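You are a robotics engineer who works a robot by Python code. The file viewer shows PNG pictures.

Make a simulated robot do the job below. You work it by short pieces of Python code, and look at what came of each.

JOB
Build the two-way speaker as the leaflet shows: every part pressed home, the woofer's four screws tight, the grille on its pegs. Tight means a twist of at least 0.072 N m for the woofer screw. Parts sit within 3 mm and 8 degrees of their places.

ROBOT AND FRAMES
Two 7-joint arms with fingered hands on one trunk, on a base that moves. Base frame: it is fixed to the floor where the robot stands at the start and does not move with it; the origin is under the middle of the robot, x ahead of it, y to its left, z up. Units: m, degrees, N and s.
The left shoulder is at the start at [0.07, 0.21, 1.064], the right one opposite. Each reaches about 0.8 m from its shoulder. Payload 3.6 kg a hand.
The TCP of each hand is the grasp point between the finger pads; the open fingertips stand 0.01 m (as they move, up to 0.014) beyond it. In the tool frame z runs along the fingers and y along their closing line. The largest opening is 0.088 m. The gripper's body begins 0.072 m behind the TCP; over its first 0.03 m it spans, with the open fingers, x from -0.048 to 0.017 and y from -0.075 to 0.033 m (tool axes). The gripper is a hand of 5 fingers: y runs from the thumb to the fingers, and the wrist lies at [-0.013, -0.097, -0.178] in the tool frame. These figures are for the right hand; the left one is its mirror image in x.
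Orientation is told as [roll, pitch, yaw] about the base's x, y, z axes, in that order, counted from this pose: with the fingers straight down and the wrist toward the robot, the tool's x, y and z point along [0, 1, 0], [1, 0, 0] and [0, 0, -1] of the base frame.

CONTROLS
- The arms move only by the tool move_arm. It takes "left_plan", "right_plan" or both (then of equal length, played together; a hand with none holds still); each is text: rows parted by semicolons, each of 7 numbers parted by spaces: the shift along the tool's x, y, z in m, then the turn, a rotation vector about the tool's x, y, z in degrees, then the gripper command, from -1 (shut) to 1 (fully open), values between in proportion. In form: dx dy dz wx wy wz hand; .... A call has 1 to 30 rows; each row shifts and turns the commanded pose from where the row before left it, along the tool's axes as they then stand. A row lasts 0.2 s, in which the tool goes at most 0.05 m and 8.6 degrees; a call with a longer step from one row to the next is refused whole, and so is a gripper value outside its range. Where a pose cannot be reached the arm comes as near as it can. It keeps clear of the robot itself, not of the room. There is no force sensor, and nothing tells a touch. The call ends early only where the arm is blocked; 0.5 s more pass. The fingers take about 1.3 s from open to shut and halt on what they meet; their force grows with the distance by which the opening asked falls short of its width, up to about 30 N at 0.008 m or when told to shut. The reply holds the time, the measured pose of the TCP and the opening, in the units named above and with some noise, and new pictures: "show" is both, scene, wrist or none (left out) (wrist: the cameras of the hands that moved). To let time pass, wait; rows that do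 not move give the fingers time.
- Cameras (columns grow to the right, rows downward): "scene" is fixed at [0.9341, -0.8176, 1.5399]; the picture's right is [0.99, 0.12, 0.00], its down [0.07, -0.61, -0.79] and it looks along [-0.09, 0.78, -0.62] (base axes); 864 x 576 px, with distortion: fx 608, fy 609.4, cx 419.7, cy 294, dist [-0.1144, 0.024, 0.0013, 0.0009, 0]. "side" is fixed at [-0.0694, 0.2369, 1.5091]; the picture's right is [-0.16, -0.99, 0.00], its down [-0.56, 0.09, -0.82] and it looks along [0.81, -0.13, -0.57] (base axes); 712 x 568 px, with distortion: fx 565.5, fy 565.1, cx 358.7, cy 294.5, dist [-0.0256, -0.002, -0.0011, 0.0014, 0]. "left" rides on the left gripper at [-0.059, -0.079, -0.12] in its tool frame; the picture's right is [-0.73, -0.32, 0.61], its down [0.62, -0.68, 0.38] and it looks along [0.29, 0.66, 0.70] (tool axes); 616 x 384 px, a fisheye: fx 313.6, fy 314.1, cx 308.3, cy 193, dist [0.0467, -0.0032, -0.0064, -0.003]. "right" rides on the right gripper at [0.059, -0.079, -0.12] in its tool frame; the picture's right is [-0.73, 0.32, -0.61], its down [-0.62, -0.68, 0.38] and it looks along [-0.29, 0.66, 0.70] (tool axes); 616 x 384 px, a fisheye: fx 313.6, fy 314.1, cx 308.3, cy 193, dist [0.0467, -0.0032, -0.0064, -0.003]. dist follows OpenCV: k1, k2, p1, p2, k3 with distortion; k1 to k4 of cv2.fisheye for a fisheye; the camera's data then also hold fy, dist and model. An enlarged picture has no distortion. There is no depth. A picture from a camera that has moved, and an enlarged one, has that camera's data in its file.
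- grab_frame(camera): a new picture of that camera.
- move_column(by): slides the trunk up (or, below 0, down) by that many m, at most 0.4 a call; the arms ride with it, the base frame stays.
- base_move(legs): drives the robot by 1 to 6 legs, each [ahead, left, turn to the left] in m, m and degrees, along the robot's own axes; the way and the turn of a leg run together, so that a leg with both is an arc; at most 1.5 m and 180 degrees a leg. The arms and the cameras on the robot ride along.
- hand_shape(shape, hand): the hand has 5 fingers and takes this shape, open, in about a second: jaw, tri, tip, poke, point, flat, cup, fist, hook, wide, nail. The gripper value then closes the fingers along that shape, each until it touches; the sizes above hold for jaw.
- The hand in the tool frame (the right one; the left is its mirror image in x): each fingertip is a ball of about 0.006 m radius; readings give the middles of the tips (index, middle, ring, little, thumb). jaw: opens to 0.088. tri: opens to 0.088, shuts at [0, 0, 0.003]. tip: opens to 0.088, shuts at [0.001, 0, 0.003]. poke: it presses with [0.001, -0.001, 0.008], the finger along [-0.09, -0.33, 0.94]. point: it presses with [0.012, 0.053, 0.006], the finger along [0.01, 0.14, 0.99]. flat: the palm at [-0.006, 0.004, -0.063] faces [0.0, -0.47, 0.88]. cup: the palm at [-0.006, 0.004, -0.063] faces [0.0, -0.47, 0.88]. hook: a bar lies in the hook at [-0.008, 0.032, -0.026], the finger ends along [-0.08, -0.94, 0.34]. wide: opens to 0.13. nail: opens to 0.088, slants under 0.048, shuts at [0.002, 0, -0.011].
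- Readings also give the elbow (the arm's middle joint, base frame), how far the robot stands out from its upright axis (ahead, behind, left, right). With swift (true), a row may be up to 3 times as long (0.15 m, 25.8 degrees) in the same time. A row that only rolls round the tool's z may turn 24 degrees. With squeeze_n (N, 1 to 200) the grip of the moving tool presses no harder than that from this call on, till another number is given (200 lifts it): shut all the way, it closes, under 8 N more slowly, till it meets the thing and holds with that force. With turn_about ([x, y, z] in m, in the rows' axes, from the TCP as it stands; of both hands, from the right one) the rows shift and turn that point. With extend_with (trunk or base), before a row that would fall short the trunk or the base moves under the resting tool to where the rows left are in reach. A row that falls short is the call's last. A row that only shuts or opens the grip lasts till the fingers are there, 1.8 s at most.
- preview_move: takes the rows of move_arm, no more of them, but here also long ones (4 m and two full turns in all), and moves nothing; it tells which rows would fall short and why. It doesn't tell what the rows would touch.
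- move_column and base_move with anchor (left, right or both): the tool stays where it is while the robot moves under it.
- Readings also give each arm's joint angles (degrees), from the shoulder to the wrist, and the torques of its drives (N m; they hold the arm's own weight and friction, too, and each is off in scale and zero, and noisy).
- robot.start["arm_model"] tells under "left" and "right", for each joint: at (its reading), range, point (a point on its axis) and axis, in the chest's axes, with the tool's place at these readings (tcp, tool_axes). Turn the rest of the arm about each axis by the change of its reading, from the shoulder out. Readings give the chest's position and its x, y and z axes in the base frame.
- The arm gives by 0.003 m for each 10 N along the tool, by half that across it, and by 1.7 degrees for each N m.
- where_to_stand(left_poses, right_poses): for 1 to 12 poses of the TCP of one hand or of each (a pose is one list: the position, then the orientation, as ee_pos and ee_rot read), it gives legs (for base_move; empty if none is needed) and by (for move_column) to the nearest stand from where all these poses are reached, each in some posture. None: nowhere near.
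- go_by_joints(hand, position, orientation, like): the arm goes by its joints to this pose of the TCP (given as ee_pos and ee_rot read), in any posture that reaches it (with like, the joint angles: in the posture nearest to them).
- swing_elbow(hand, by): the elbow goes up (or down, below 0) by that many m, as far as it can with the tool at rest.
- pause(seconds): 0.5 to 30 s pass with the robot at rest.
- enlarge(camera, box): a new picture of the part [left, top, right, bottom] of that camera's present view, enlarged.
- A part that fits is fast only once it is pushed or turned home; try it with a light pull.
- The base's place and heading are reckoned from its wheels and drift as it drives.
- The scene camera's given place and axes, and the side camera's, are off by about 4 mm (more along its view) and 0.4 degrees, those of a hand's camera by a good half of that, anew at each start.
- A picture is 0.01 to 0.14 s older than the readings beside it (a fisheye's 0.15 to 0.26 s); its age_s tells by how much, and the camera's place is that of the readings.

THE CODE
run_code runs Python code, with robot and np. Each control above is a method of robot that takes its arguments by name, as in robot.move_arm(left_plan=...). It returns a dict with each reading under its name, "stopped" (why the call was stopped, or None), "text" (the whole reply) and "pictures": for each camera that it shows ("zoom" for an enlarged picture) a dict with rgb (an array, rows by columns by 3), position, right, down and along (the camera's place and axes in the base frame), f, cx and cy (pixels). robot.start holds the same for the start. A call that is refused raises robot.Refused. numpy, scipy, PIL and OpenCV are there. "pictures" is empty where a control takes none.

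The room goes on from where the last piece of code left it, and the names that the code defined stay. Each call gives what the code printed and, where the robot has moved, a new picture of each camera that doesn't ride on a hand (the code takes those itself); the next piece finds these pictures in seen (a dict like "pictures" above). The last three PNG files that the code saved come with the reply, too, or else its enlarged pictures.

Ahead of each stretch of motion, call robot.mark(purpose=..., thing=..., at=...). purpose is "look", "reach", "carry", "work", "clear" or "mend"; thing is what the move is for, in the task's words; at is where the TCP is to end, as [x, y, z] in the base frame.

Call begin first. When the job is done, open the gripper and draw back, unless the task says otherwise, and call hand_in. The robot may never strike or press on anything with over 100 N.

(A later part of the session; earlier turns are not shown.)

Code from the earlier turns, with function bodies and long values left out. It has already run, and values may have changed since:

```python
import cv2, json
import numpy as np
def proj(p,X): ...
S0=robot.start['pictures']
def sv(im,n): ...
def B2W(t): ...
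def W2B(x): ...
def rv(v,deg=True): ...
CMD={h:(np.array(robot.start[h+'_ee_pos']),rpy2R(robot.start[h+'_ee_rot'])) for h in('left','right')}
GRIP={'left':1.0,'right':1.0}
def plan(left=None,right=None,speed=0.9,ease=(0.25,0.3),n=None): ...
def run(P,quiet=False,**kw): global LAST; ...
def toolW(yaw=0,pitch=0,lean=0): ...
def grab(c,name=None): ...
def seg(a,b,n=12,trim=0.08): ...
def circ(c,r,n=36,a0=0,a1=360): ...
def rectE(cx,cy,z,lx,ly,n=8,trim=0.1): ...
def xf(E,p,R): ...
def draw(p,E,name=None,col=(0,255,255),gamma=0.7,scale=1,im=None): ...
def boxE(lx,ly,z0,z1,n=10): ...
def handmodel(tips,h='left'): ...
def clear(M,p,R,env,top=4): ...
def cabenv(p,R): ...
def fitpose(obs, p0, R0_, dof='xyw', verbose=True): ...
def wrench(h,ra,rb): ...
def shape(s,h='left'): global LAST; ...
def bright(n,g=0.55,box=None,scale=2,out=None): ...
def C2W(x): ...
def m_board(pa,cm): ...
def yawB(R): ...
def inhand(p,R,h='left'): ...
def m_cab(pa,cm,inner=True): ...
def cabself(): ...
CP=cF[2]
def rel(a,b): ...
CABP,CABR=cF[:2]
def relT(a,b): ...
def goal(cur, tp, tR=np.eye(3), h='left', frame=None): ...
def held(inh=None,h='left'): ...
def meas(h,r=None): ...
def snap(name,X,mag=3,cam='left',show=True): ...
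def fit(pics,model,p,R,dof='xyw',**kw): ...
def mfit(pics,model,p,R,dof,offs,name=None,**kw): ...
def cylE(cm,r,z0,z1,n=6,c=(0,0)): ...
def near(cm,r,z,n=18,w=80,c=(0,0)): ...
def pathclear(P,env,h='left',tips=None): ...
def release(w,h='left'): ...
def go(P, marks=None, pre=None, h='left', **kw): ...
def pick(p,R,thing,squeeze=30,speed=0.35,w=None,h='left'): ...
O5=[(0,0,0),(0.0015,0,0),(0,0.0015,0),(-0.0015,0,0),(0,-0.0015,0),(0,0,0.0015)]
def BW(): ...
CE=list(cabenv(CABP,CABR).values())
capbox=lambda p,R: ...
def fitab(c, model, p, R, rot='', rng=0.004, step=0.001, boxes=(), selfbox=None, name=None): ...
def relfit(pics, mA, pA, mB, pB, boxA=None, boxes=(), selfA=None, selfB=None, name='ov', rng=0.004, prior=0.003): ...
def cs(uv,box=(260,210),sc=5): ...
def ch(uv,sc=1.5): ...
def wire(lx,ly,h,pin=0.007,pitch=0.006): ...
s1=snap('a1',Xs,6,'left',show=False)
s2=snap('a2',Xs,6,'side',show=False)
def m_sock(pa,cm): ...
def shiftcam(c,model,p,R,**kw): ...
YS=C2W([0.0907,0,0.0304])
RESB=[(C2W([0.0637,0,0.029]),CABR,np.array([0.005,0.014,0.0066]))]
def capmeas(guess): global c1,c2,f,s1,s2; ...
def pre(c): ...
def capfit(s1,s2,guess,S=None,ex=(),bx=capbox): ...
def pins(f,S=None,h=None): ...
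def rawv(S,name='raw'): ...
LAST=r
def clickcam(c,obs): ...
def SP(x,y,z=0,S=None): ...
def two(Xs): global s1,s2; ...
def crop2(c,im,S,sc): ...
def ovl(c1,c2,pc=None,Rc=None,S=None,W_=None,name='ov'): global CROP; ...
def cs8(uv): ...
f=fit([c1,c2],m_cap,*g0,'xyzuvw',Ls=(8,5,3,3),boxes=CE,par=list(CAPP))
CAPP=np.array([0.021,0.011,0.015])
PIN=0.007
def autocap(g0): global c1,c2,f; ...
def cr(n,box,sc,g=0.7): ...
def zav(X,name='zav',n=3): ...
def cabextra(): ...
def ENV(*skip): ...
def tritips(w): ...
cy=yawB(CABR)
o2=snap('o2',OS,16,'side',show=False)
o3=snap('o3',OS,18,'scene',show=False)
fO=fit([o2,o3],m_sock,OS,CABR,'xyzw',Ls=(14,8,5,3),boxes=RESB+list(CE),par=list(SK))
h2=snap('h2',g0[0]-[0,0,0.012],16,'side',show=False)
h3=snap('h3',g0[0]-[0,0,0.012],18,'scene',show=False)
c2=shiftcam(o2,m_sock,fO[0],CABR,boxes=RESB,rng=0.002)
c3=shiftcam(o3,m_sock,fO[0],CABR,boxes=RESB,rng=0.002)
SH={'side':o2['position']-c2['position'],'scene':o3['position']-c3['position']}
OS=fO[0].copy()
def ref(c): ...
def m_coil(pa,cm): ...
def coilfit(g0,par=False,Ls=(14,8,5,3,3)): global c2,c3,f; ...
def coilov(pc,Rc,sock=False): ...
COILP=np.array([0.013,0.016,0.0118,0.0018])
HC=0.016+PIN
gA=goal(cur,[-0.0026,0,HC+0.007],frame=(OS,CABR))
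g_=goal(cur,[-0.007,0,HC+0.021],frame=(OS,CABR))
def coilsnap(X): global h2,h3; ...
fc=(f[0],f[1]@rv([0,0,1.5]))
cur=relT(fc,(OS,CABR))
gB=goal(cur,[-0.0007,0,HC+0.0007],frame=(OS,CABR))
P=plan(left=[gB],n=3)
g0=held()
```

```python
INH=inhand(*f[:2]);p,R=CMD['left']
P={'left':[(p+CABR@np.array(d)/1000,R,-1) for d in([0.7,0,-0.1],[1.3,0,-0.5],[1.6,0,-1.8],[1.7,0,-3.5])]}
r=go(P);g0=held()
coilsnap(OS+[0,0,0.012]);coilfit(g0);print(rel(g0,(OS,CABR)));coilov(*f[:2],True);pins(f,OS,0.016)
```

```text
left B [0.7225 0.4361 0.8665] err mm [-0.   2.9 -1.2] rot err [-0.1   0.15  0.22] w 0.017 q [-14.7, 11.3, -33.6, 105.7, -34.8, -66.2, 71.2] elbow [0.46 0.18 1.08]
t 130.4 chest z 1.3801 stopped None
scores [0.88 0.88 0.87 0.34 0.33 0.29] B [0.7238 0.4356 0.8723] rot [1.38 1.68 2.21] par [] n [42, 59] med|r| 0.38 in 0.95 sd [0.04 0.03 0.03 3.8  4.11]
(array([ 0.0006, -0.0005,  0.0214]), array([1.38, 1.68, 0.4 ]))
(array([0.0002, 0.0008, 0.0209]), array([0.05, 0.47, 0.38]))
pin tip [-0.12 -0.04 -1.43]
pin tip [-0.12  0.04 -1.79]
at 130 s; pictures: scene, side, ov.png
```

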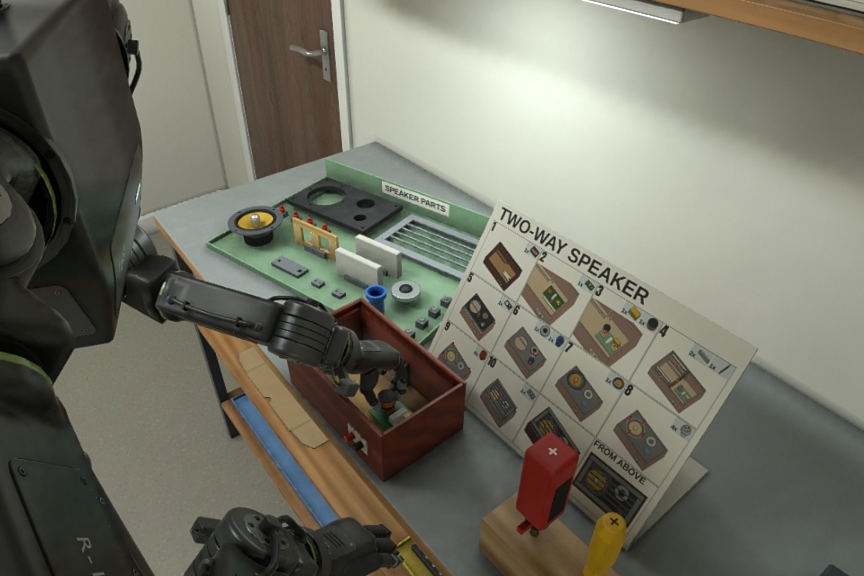

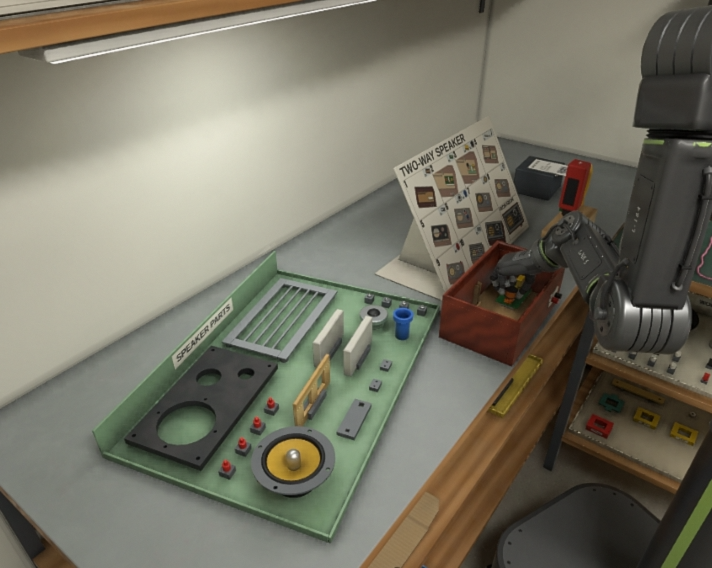

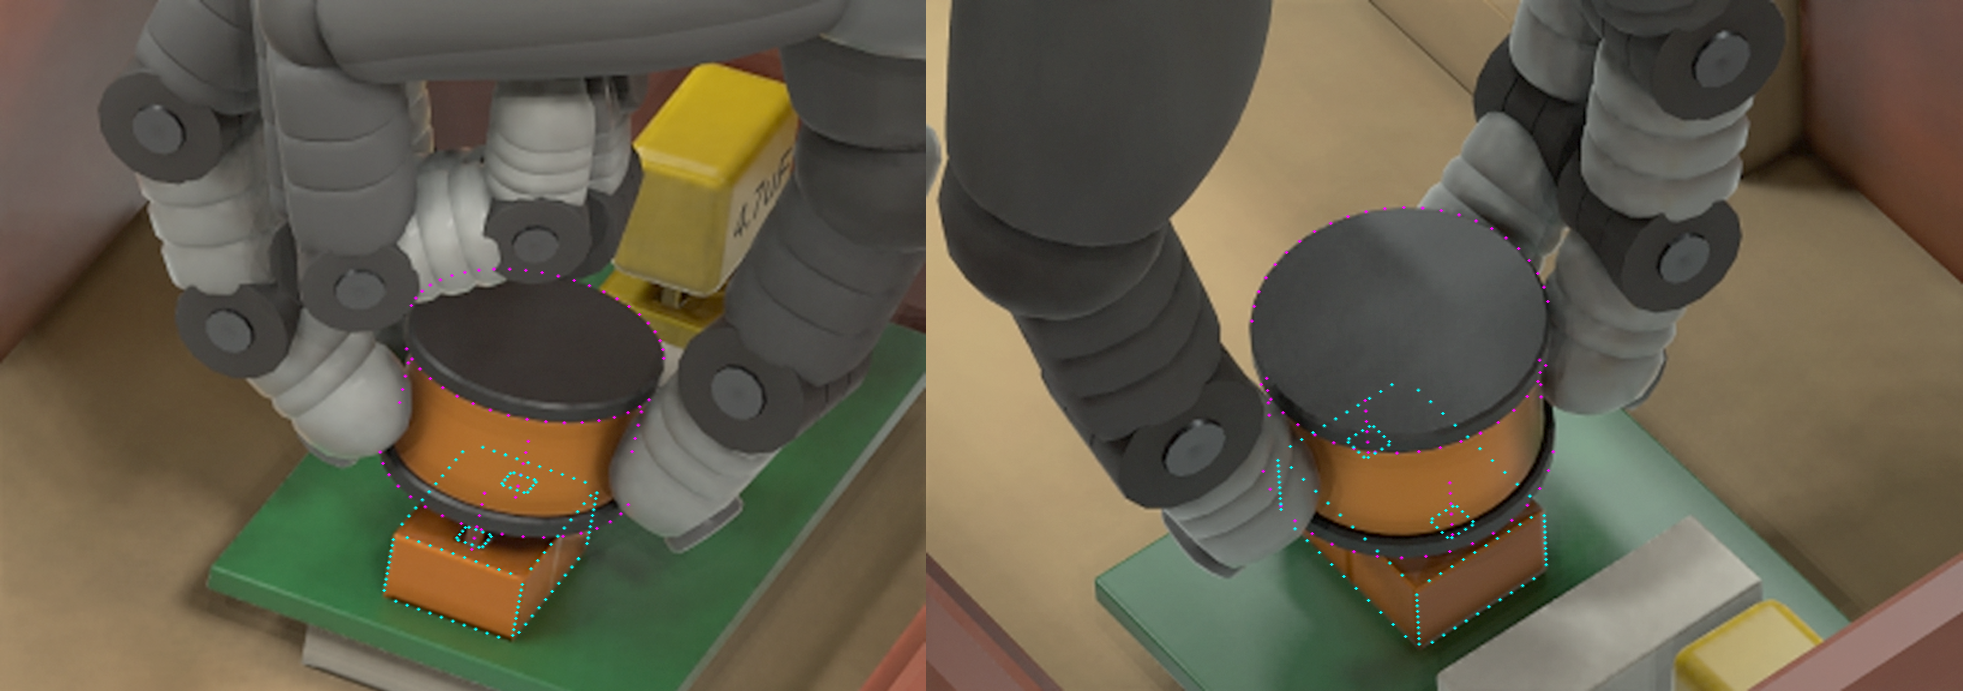

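```python
INH=inhand(*f[:2]);p,R=CMD['left'];r0=LAST
P={'left':[(p+CABR@np.array([-0.1*k,0,-2.2*k])/1000,R,-1) for k in range(1,6)]}
robot.mark(purpose='work',thing='coil',at=[float(x) for x in P['left'][-1][0]])
r=go(P);g0=held();print(wrench('left',r0,r),r['left_fingertips'])
coilsnap(OS+[0,0,0.012]);g1=(OS+[0,0,0.0175],g0[1]);coilfit(g1,Ls=(24,14,8,5,3));print(rel(g0,(OS,CABR)));coilov(*f[:2],True);pins(f,OS,0.016)
```

```text
left B [0.7233 0.4356 0.8601] err mm [1.4 2.3 3.4] rot err [ 0.19 -0.11  0.07] w 0.0175 q [-13.5, 12.6, -35.2, 104.0, -34.6, -65.7, 73.6] elbow [0.45 0.18 1.08]
t 131.8 chest z 1.3807 stopped None
(array([-0.1702,  3.4955, -9.8379]), array([-0.4973,  0.0755, -0.506 ])) [[-0.0075, 0.0141, 0.0046], [0.0085, 0.0146, 0.0033], [0.0212, -0.0043, -0.0553], [0.0306, -0.0053, -0.0589], [0.0011, -0.0172, 0.0023]]
scores [0.85 0.66 0.64 0.63 0.47 0.38] B [0.7234 0.4361 0.8668] rot [ 0.15 -0.29  2.05] par [] n [40, 59] med|r| 0.35 in 0.92 sd [0.03 0.04 0.03 3.89 4.06]
(array([ 0.0002, -0.    ,  0.0158]), array([ 0.15, -0.29,  0.24]))
(array([ 0.0014, -0.0012,  0.015 ]), array([1.67, 1.41, 0.26]))
pin tip [ 0.3   0.01 -7.21]
pin tip [ 0.3   0.06 -7.15]
at 132 s; pictures: scene, side, ov.png
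```

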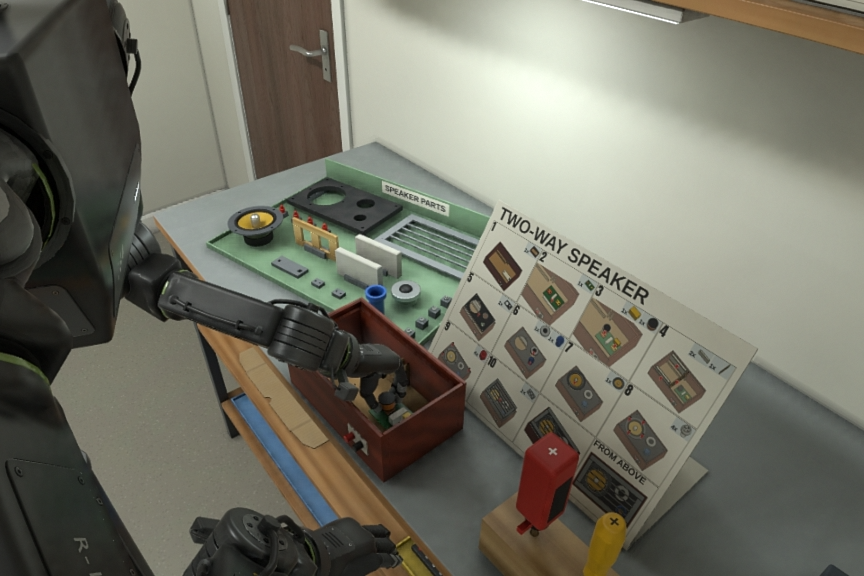

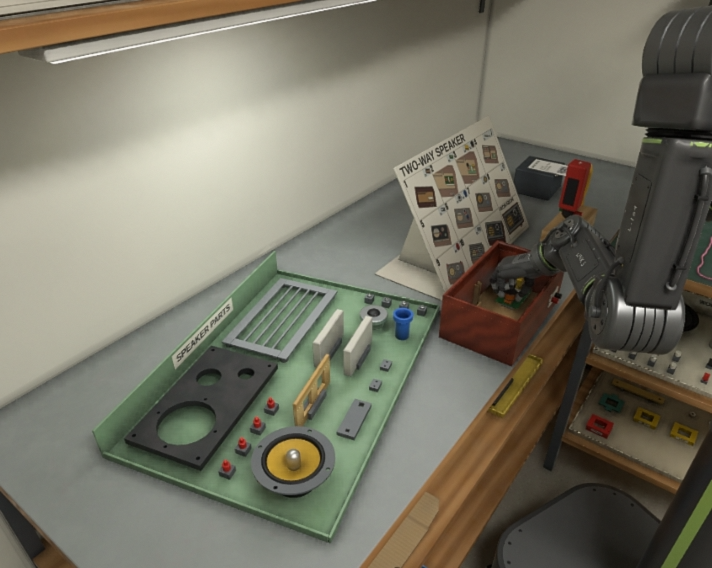

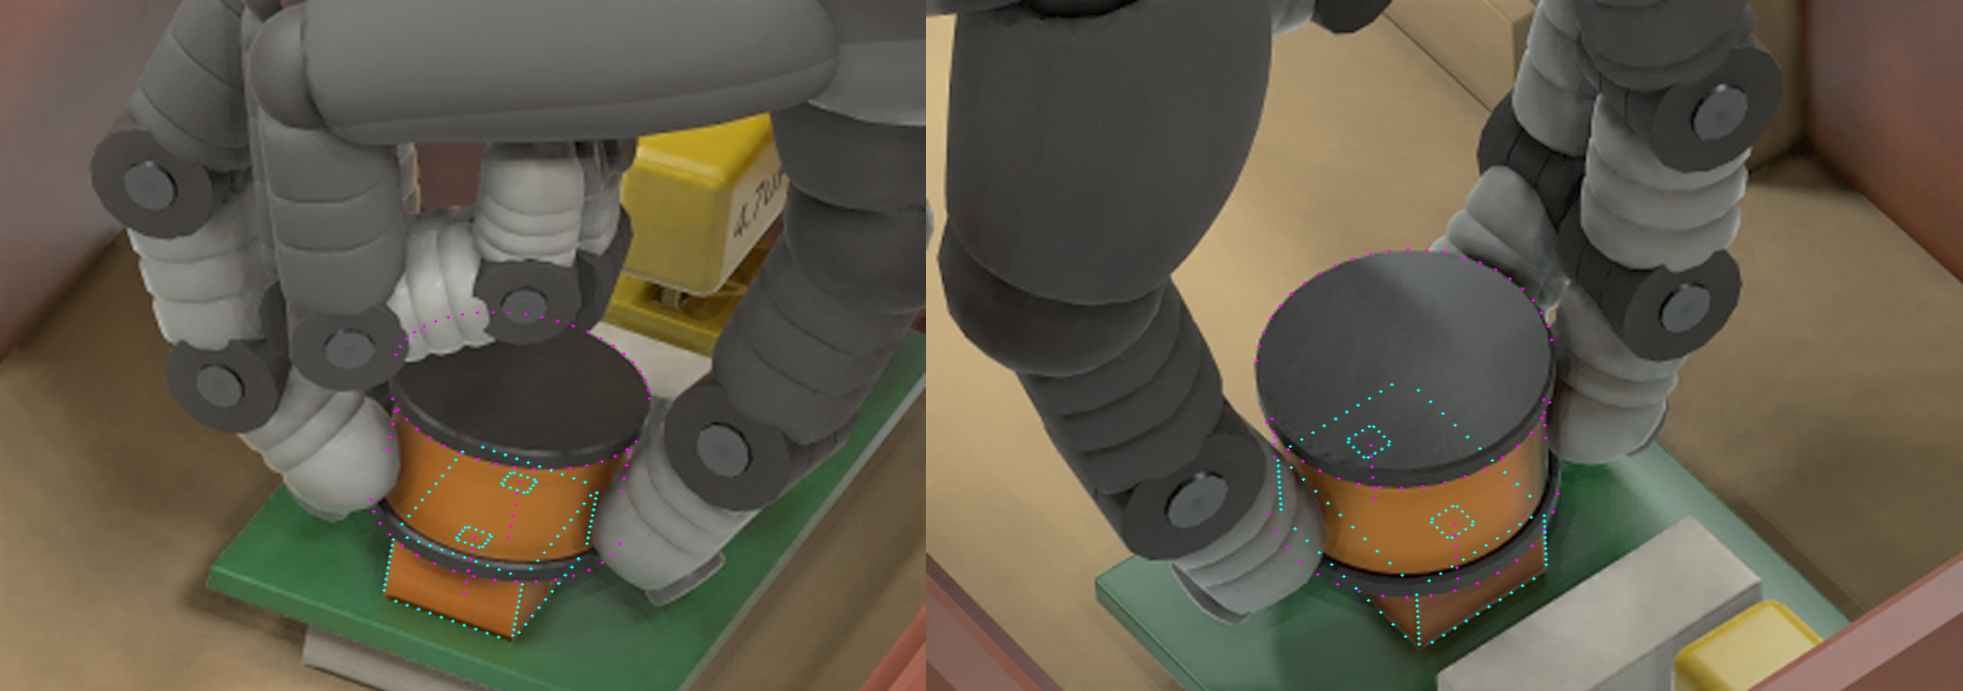

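```python
p,R=CMD['left'];r0=LAST
P=plan(left=[(p+[0,0,0.0075],R)],n=3)
robot.mark(purpose='work',thing='coil',at=[float(x) for x in P['left'][-1][0]])
r=go(P);print(wrench('left',r0,r))
coilsnap(OS+[0,0,0.012]);coilfit(f[:2],Ls=(14,8,5,3))
```

```text
left B [0.7226 0.4361 0.8626] err mm [ 0.6  2.9 -1.6] rot err [-0.12  0.12  0.1 ] w 0.0161 q [-13.7, 12.6, -35.1, 104.7, -34.3, -66.3, 73.1] elbow [0.45 0.18 1.08]
t 132.9 chest z 1.3807 stopped None
(array([-1.6686, -1.7975, 15.4325]), array([ 0.1889, -0.0551,  0.441 ]))
scores [0.82 0.82 0.82 0.81 0.5  0.39] B [0.7233 0.4362 0.8667] rot [ 0.06 -0.23  2.05] par [] n [44, 56] med|r| 0.41 in 0.92 sd [0.04 0.04 0.04 3.96 4.81]
(array([ 0.0001, -0.    ,  0.0158]), array([ 0.06, -0.23,  0.24]))
at 133 s; pictures: scene, side, 528_zoom.png, 530_zoom.png
```

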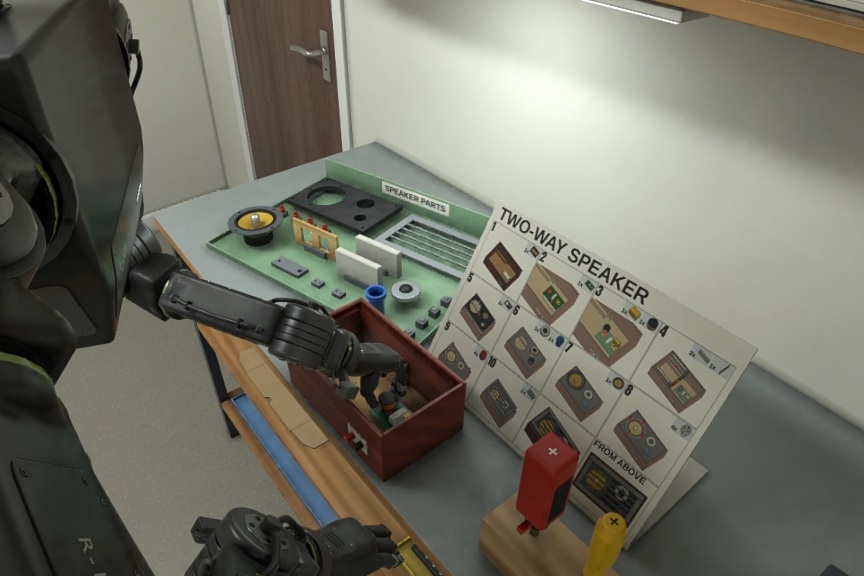

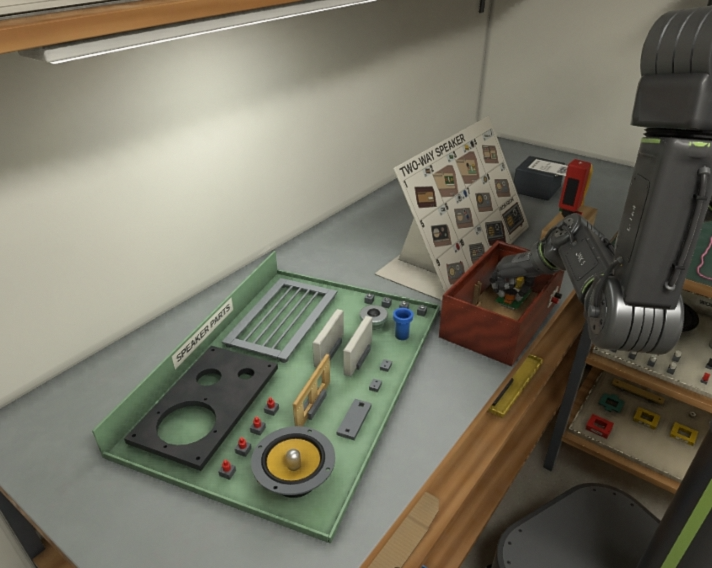

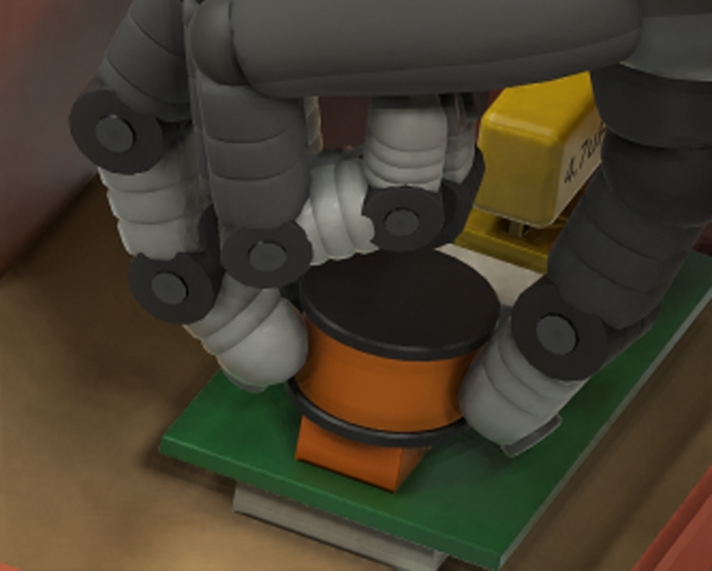

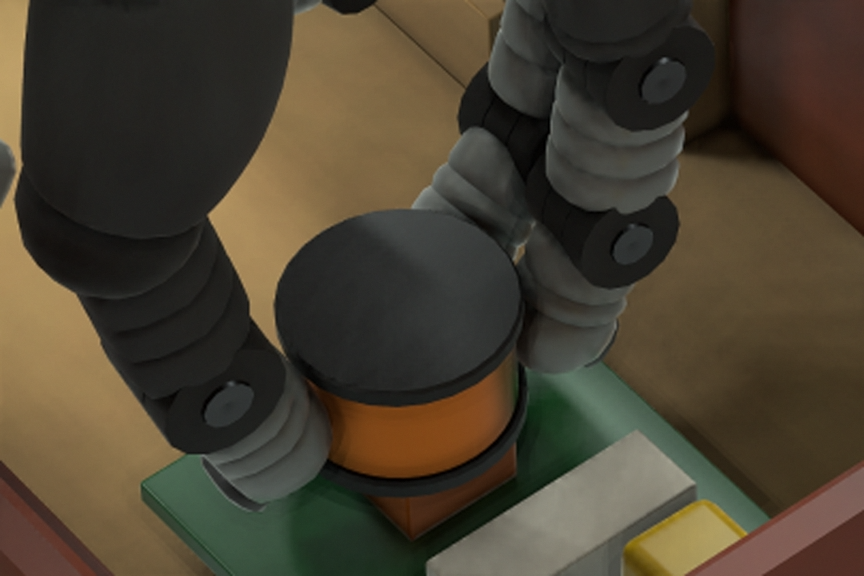

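```python
p,R=CMD['left']
RK=toolW(cy,0,-10);TIPK=np.array([-0.001,-0.001,0.008])
captop=YS+[0,0,0.015+0.004]+CABR@[-0.0003,0.0003,0]
pK=captop-RK@TIPK-B2W([0.0,0.0022,0])
P=plan(left=[(p+[0,0,0.016],R),(p+[0,0,0.03]+CABR@[0.015,0,0],R),(pK+[0,0,0.016],RK)],n=7)
print(pathclear(P,ENV(),tips=tritips(0.037)))
robot.mark(purpose='clear',thing='coil',at=[float(x) for x in p+[0,0,0.03]])
r=run({'left':release(0.037)})
robot.mark(purpose='reach',thing='capacitor',at=[float(x) for x in pK])
r=go(P);r=shape('poke')
two(YS+[0,0,0.02]);ovl(s1,s2,S=YS+[0,0,0.01])
```

```text
((9.9, 'thumb', 'front'), 0)
left B [0.7221 0.4359 0.8621] err mm [ 0.1  2.7 -2. ] rot err [0.01 0.13 0.2 ] w 0.0374 q [-13.7, 12.6, -35.1, 104.8, -34.4, -66.4, 73.1] elbow [0.45 0.18 1.08]
t 134.5 chest z 1.3809 stopped None
left B [0.7755 0.4384 0.8911] err mm [ 0.6  1.4 -2.3] rot err [0.03 0.11 0.19] w 0.0002 q [-9.9, 7.3, -35.3, 106.0, -29.5, -68.9, 69.2] elbow [0.49 0.19 1.07]
t 136.5 chest z 1.3809 stopped None
poke 0.0002 [[-0.0013, 0.005, 0.0044], [0.008, -0.0031, -0.036], [0.0207, -0.0041, -0.0429], [0.0311, -0.0075, -0.0472], [-0.0097, 0.001, -0.0312]] 138.1
at 138 s; pictures: scene, side, ov.png
```

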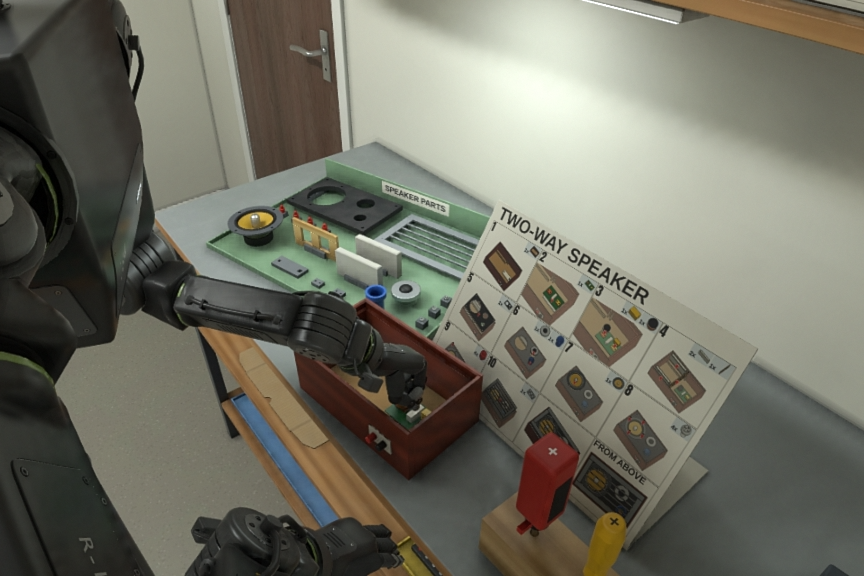

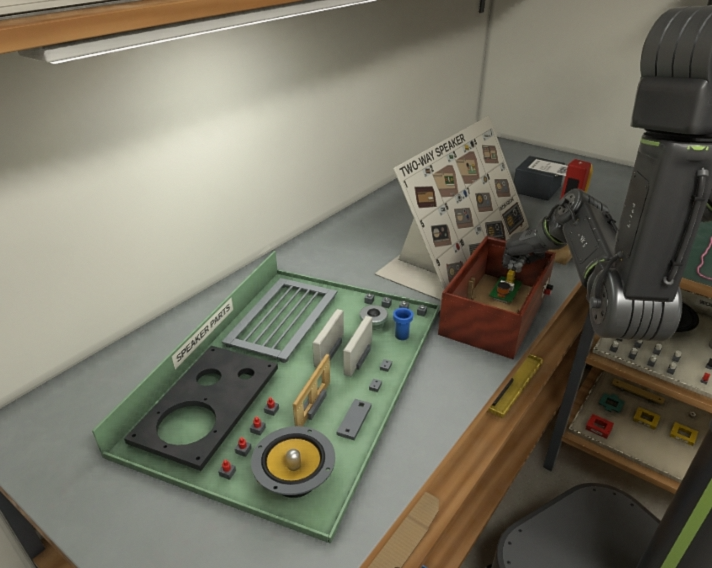

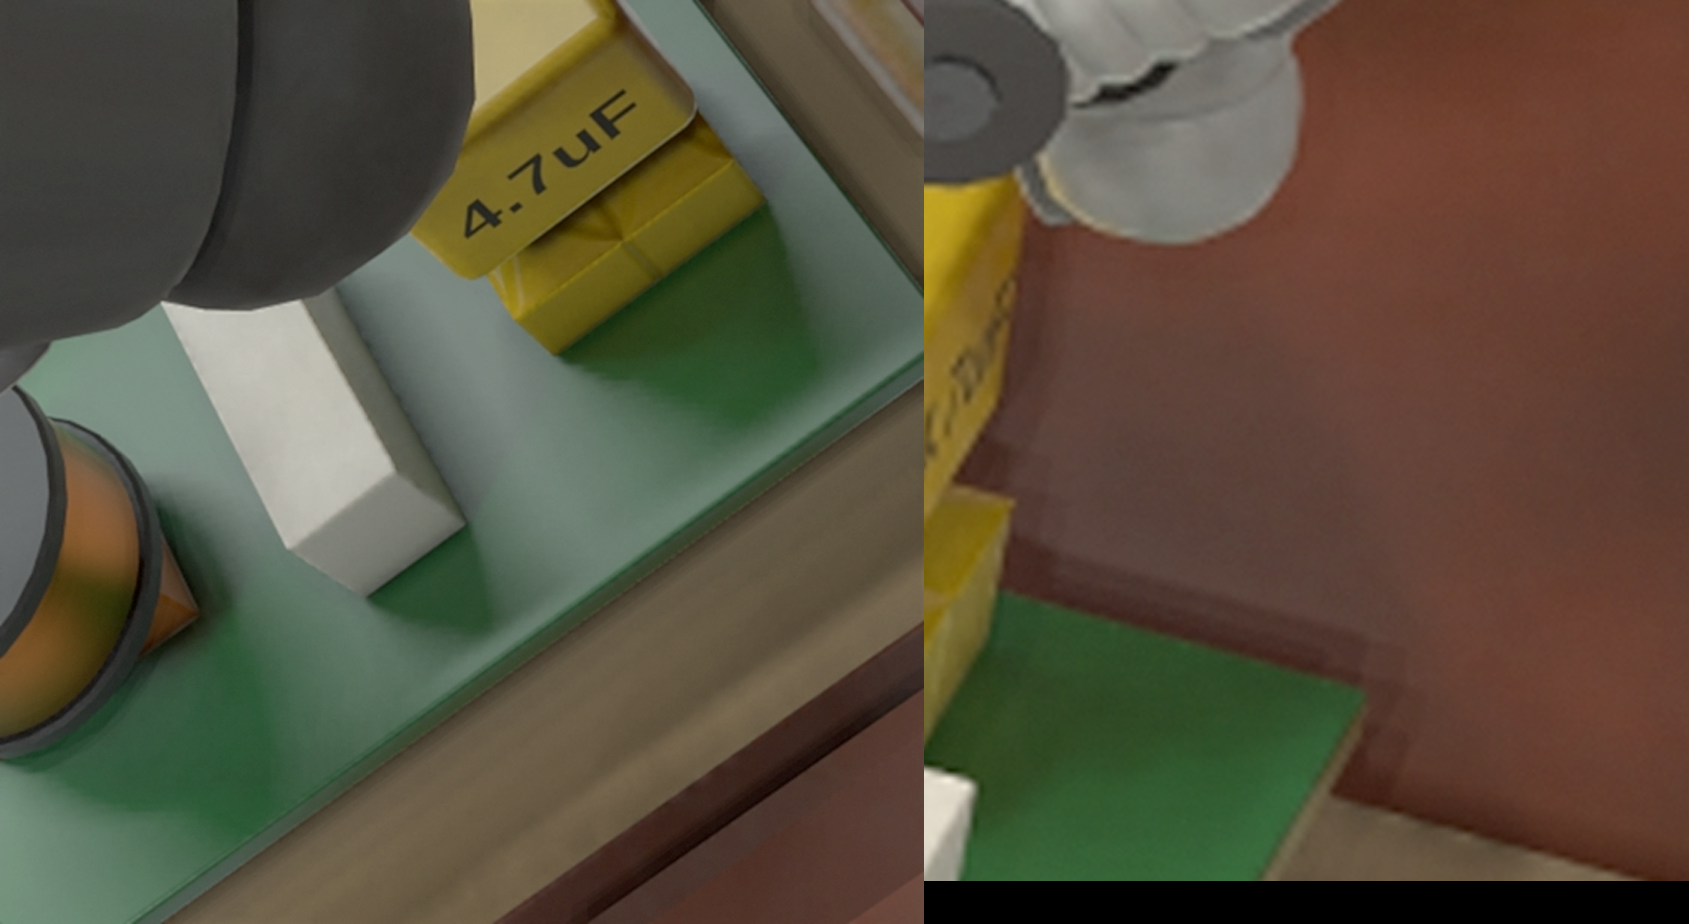

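```python
k1=snap('k1',CABP+[0,0,0.05],3.2,'scene',show=False);k2=snap('k2',CABP+[0,0,0.05],4,'side',show=False)
bright('k1',0.7,scale=1.5);bright('k2',0.7,scale=1.5)
```

```text
at 138 s; pictures: k1_b.png, k2_b.png
```

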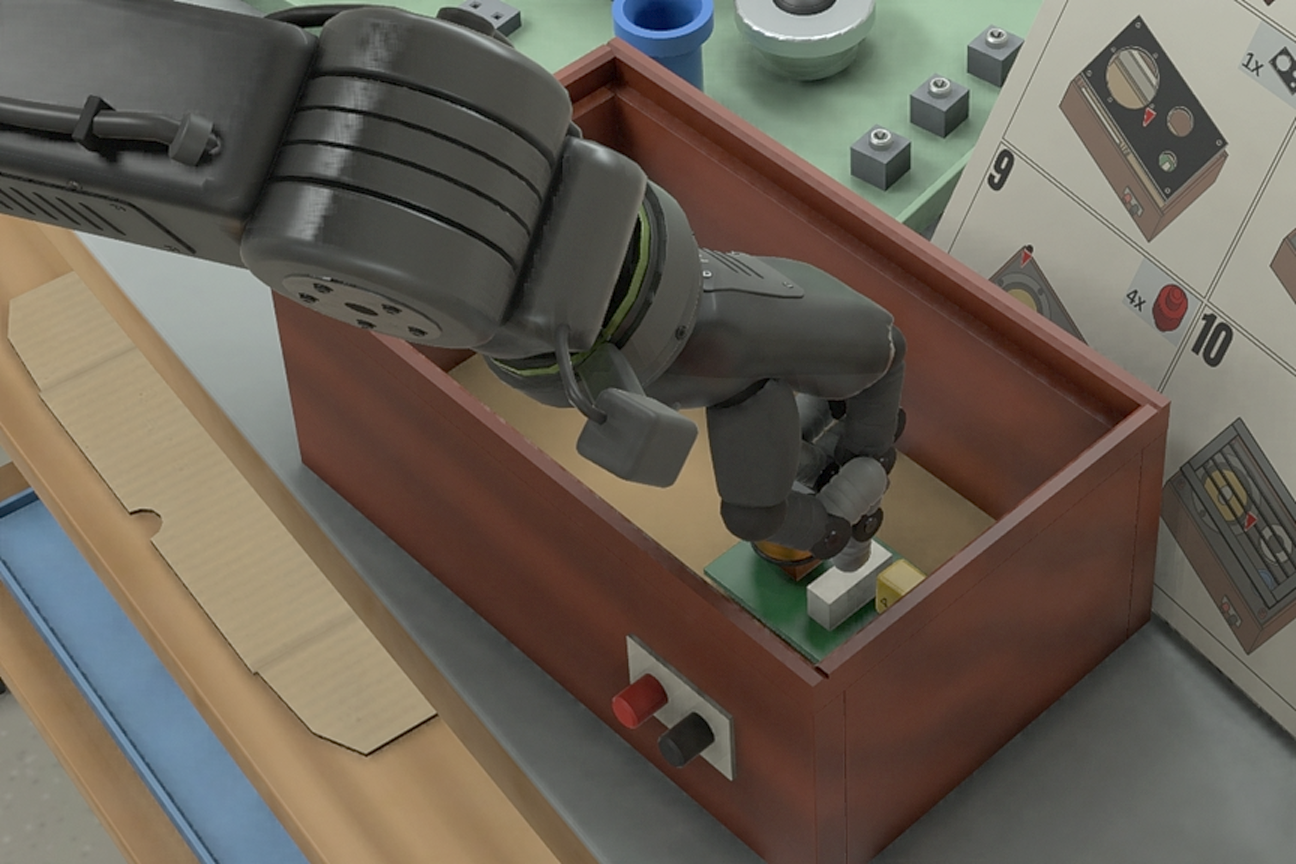

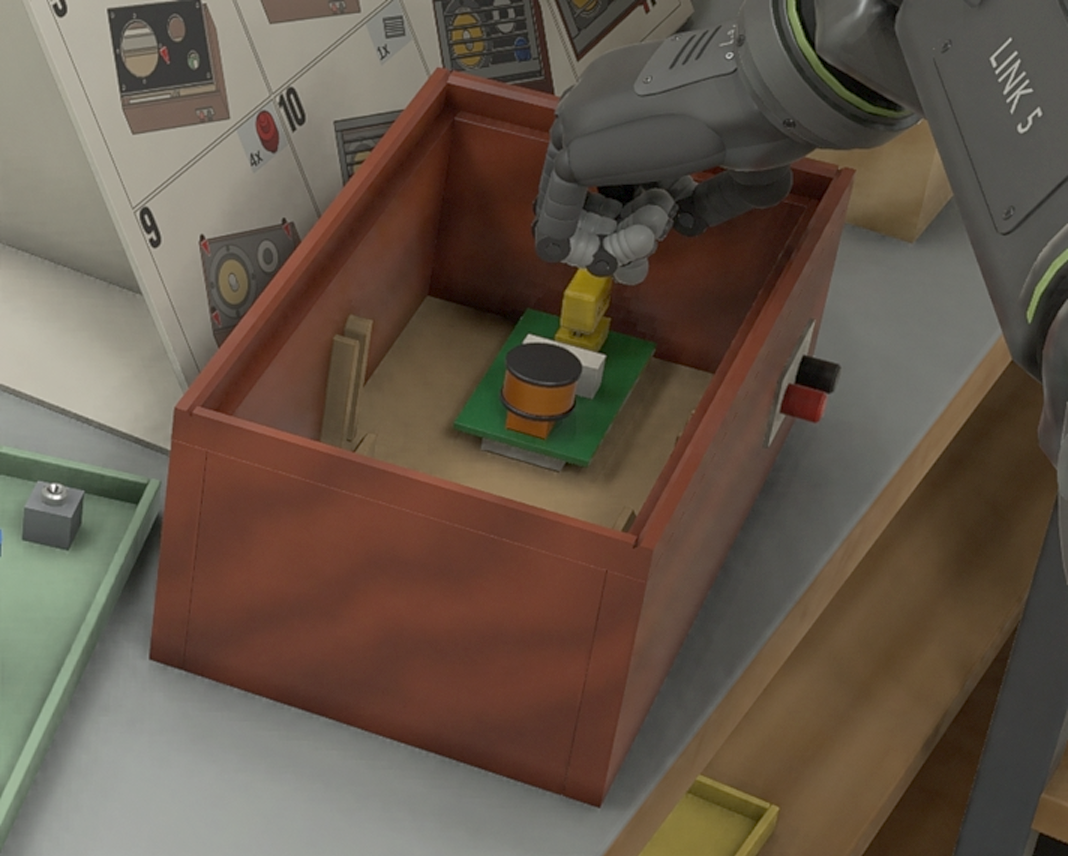

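```python
L_,W_,H_=CP[:3]
obs=[(k1,(-L_/2,W_/2,H_),ch((613,38))),(k1,(L_/2,W_/2,H_),ch((1170,403))),(k1,(L_/2,W_/2,0),ch((1151,620))),(k1,(-L_/2,-W_/2,0),ch((302,461))),
(k2,(-L_/2,W_/2,0),ch((150,658))),(k2,(-L_/2,-W_/2,0),ch((600,806))),(k2,(L_/2,W_/2,H_),ch((440,68))),(k2,(L_/2,-W_/2,H_),ch((853,170)))]
pc,Rc=fitpose(obs,CABP,CABR,'xyzw')
fc=fit([k1,k2],m_cab,pc,Rc,'xyzw',Ls=(5,3,3),selfbox=cabself())
print('moved',W2B(fc[0]-CABP),yawB(fc[1]))
CABOLD=(CABP.copy(),CABR.copy())
CABP,CABR=fc[0].copy(),fc[1].copy();CE=list(cabenv(CABP,CABR).values())
YS=C2W([0.0903,0,0.0304]);OS=C2W([0.0363,0,0.0304]);RESB=[(C2W([0.0637,0,0.029]),CABR,np.array([0.005,0.014,0.0066]))];cy=yawB(CABR)
print('back right corner',W2B(C2W([L_/2,W_/2,0])),'back left',W2B(C2W([-L_/2,W_/2,0])))
now=grab('scene');a=S0['scene']['rgb'].astype(float);b=now['rgb'].astype(float)
for nm,bx in(('leaflet',(560,230,740,420)),('driver',(515,430,590,530)),('tray',(225,160,420,230))):
    A=cv2.cvtColor(S0['scene']['rgb'],cv2.COLOR_RGB2GRAY)[bx[1]:bx[3],bx[0]:bx[2]].astype(np.float32);B_=cv2.cvtColor(now['rgb'],cv2.COLOR_RGB2GRAY)[bx[1]:bx[3],bx[0]:bx[2]].astype(np.float32)
    print(nm,cv2.phaseCorrelate(A,B_))
SH={'side':np.zeros(3),'scene':np.zeros(3)}
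h2=snap('h2',C2W([0.06,0,0.04]),16,'side',show=False)
E=np.vstack([xf(m_board([],(h2['position']-BW()[0])@CABR),*BW()),xf(m_coil([],(h2['position']-OS)@CABR),OS+[0,0,0.016],CABR),xf(wire(*CAPP,pin=0),YS+[0,0,0.019],CABR)])
sv(draw(h2,E,scale=2),'ov.png')
print(rel(meas('left'),(YS,CABR)))
```

```text
B [0.6982 0.4521 0.8202] rot [0.     0.     7.2782] res [ 2.7 -1.   0.7 -0.9  0.3  0.1 -0.9  0.4 -0.4  0.2  1.   1.  -1.2  0.   2.9  0.6]
B [0.6979 0.4525 0.8202] rot [0.   0.   7.31] par [] n [109, 181] med|r| 0.28 in 0.90 sd [0.07 0.06 0.07 0.59]
moved [ 0.0109  0.0174 -0.0001] 7.312678826426554
back right corner [0.8123 0.5428 0.8202] back left [0.5643 0.511  0.8202]
leaflet ((0.007744441221262832, -0.044947878132830965), 0.8542004203906766)
driver ((0.5344315635460646, -0.006335948502027122), 0.9058504567464193)
tray ((0.003134075573342443, 0.09861238506935166), 0.7815399265289307)
code30:5: RuntimeWarning: invalid value encountered in divide
  a=np.array(a,float);b=np.array(b,float);t=np.linspace(trim,1-trim,n)[:,None];d=(b-a)/np.linalg.norm(b-a)
(array([-0.0148, -0.0234,  0.0403]), array([179.9 ,   9.89, 174.68]))
at 138 s; pictures: ov.png
```

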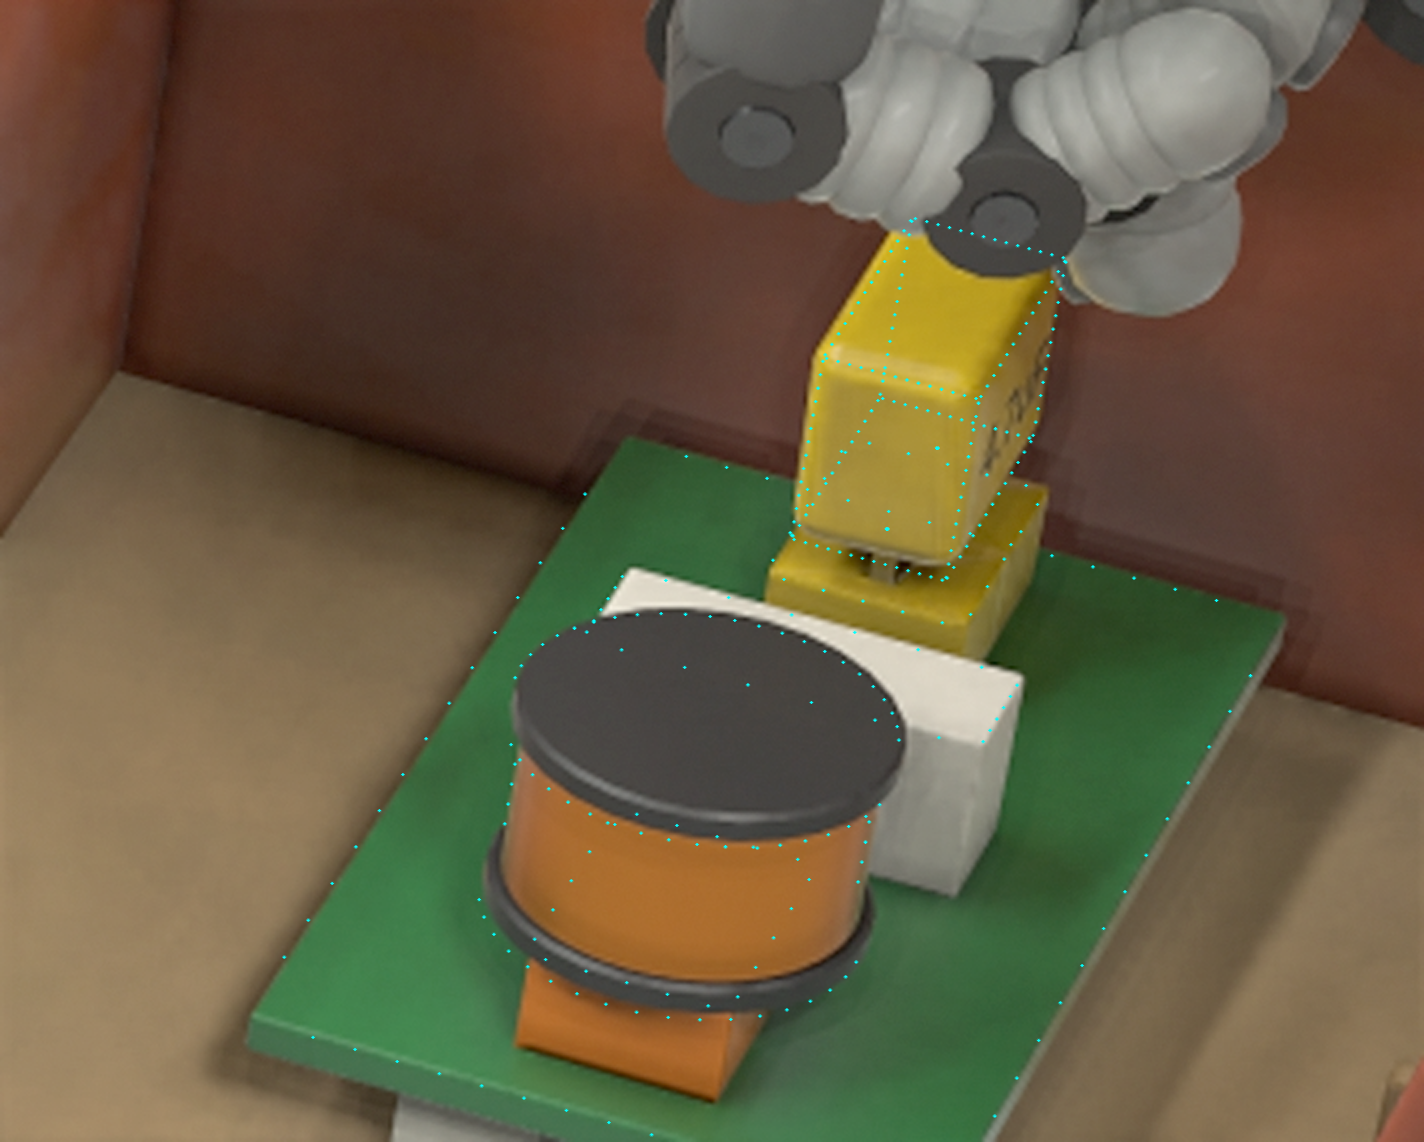

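```python
_go=go
def go(P,**kw):
    for h in P:
        p,R,g_=P[h][0]
        if abs(g_-GRIP[h])>0.3 and np.linalg.norm(p-CMD[h][0])>1e-6: print('NOT RUN: grip jump',h,g_,GRIP[h]);return None
    return _go(P,**kw)
GRIP['left']=1.0
ph,Rh=meas('left');tipc=np.array(LAST['left_fingertips'][0])
im=draw(h2,xf(circ((0,0,0),0.006,24),ph+Rh@tipc,np.array([h2['right'],h2['down'],h2['along']]).T),scale=2);sv(im[100:450,950:1400],'ov.png')
print(proj(h2,ph+Rh@tipc)*2)
RK=toolW(cy,0,-10)
captop=YS+[0,0,0.0195]
pK=captop+[0,0,0.006]-RK@tipc-B2W([0.0004,0.002,-0.001])
P=plan(left=[(pK+[0,0,0.005],RK)],n=4)
print(pathclear(P,ENV('capin'),tips=LAST['left_fingertips']),clear(handmodel(LAST['left_fingertips']),pK-[0,0,0.006],RK,ENV('capin'),3))
robot.mark(purpose='reach',thing='capacitor',at=[float(x) for x in pK])
r=go(P);print(r['left_fingertips'])
h2=snap('h2',YS+[0,0,0.02],16,'side',show=False);h3=snap('h3',YS+[0,0,0.02],18,'scene',show=False)
def pair(E=None,name='cmp',sc=(1.25,1.2)):
    a=draw(h2,E,scale=sc[0]);b=draw(h3,E,scale=sc[1]);H=min(a.shape[0],b.shape[0]);sv(np.hstack([a[:H],b[:H]]),name+'.png')
pair(xf(boxE(0.021,0.011,-0.015,0),captop,CABR))
```

```text
[1198.0227  249.3428]
((7.5, 'thumb', 'frontrim'), 0) [(11.0, 'thumb', 'front'), (11.3, 'thumb', 'right'), (14.2, 'thumb', 'frontrim')]
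left B [0.7861 0.4585 0.8844] err mm [ 0.5  1.8 -1.8] rot err [-0.1   0.23 -0.11] w 0.0002 q [-6.2, 4.0, -34.3, 100.0, -31.5, -70.0, 73.1] elbow [0.51 0.2  1.07]
t 139.4 chest z 1.3804 stopped None
[[-0.0016, 0.0, 0.0028], [0.0078, -0.0023, -0.0392], [0.0208, -0.0064, -0.0455], [0.0307, -0.0066, -0.0516], [-0.0043, -0.0029, -0.034]]
at 139 s; pictures: scene, side, ov.png, cmp.png
```

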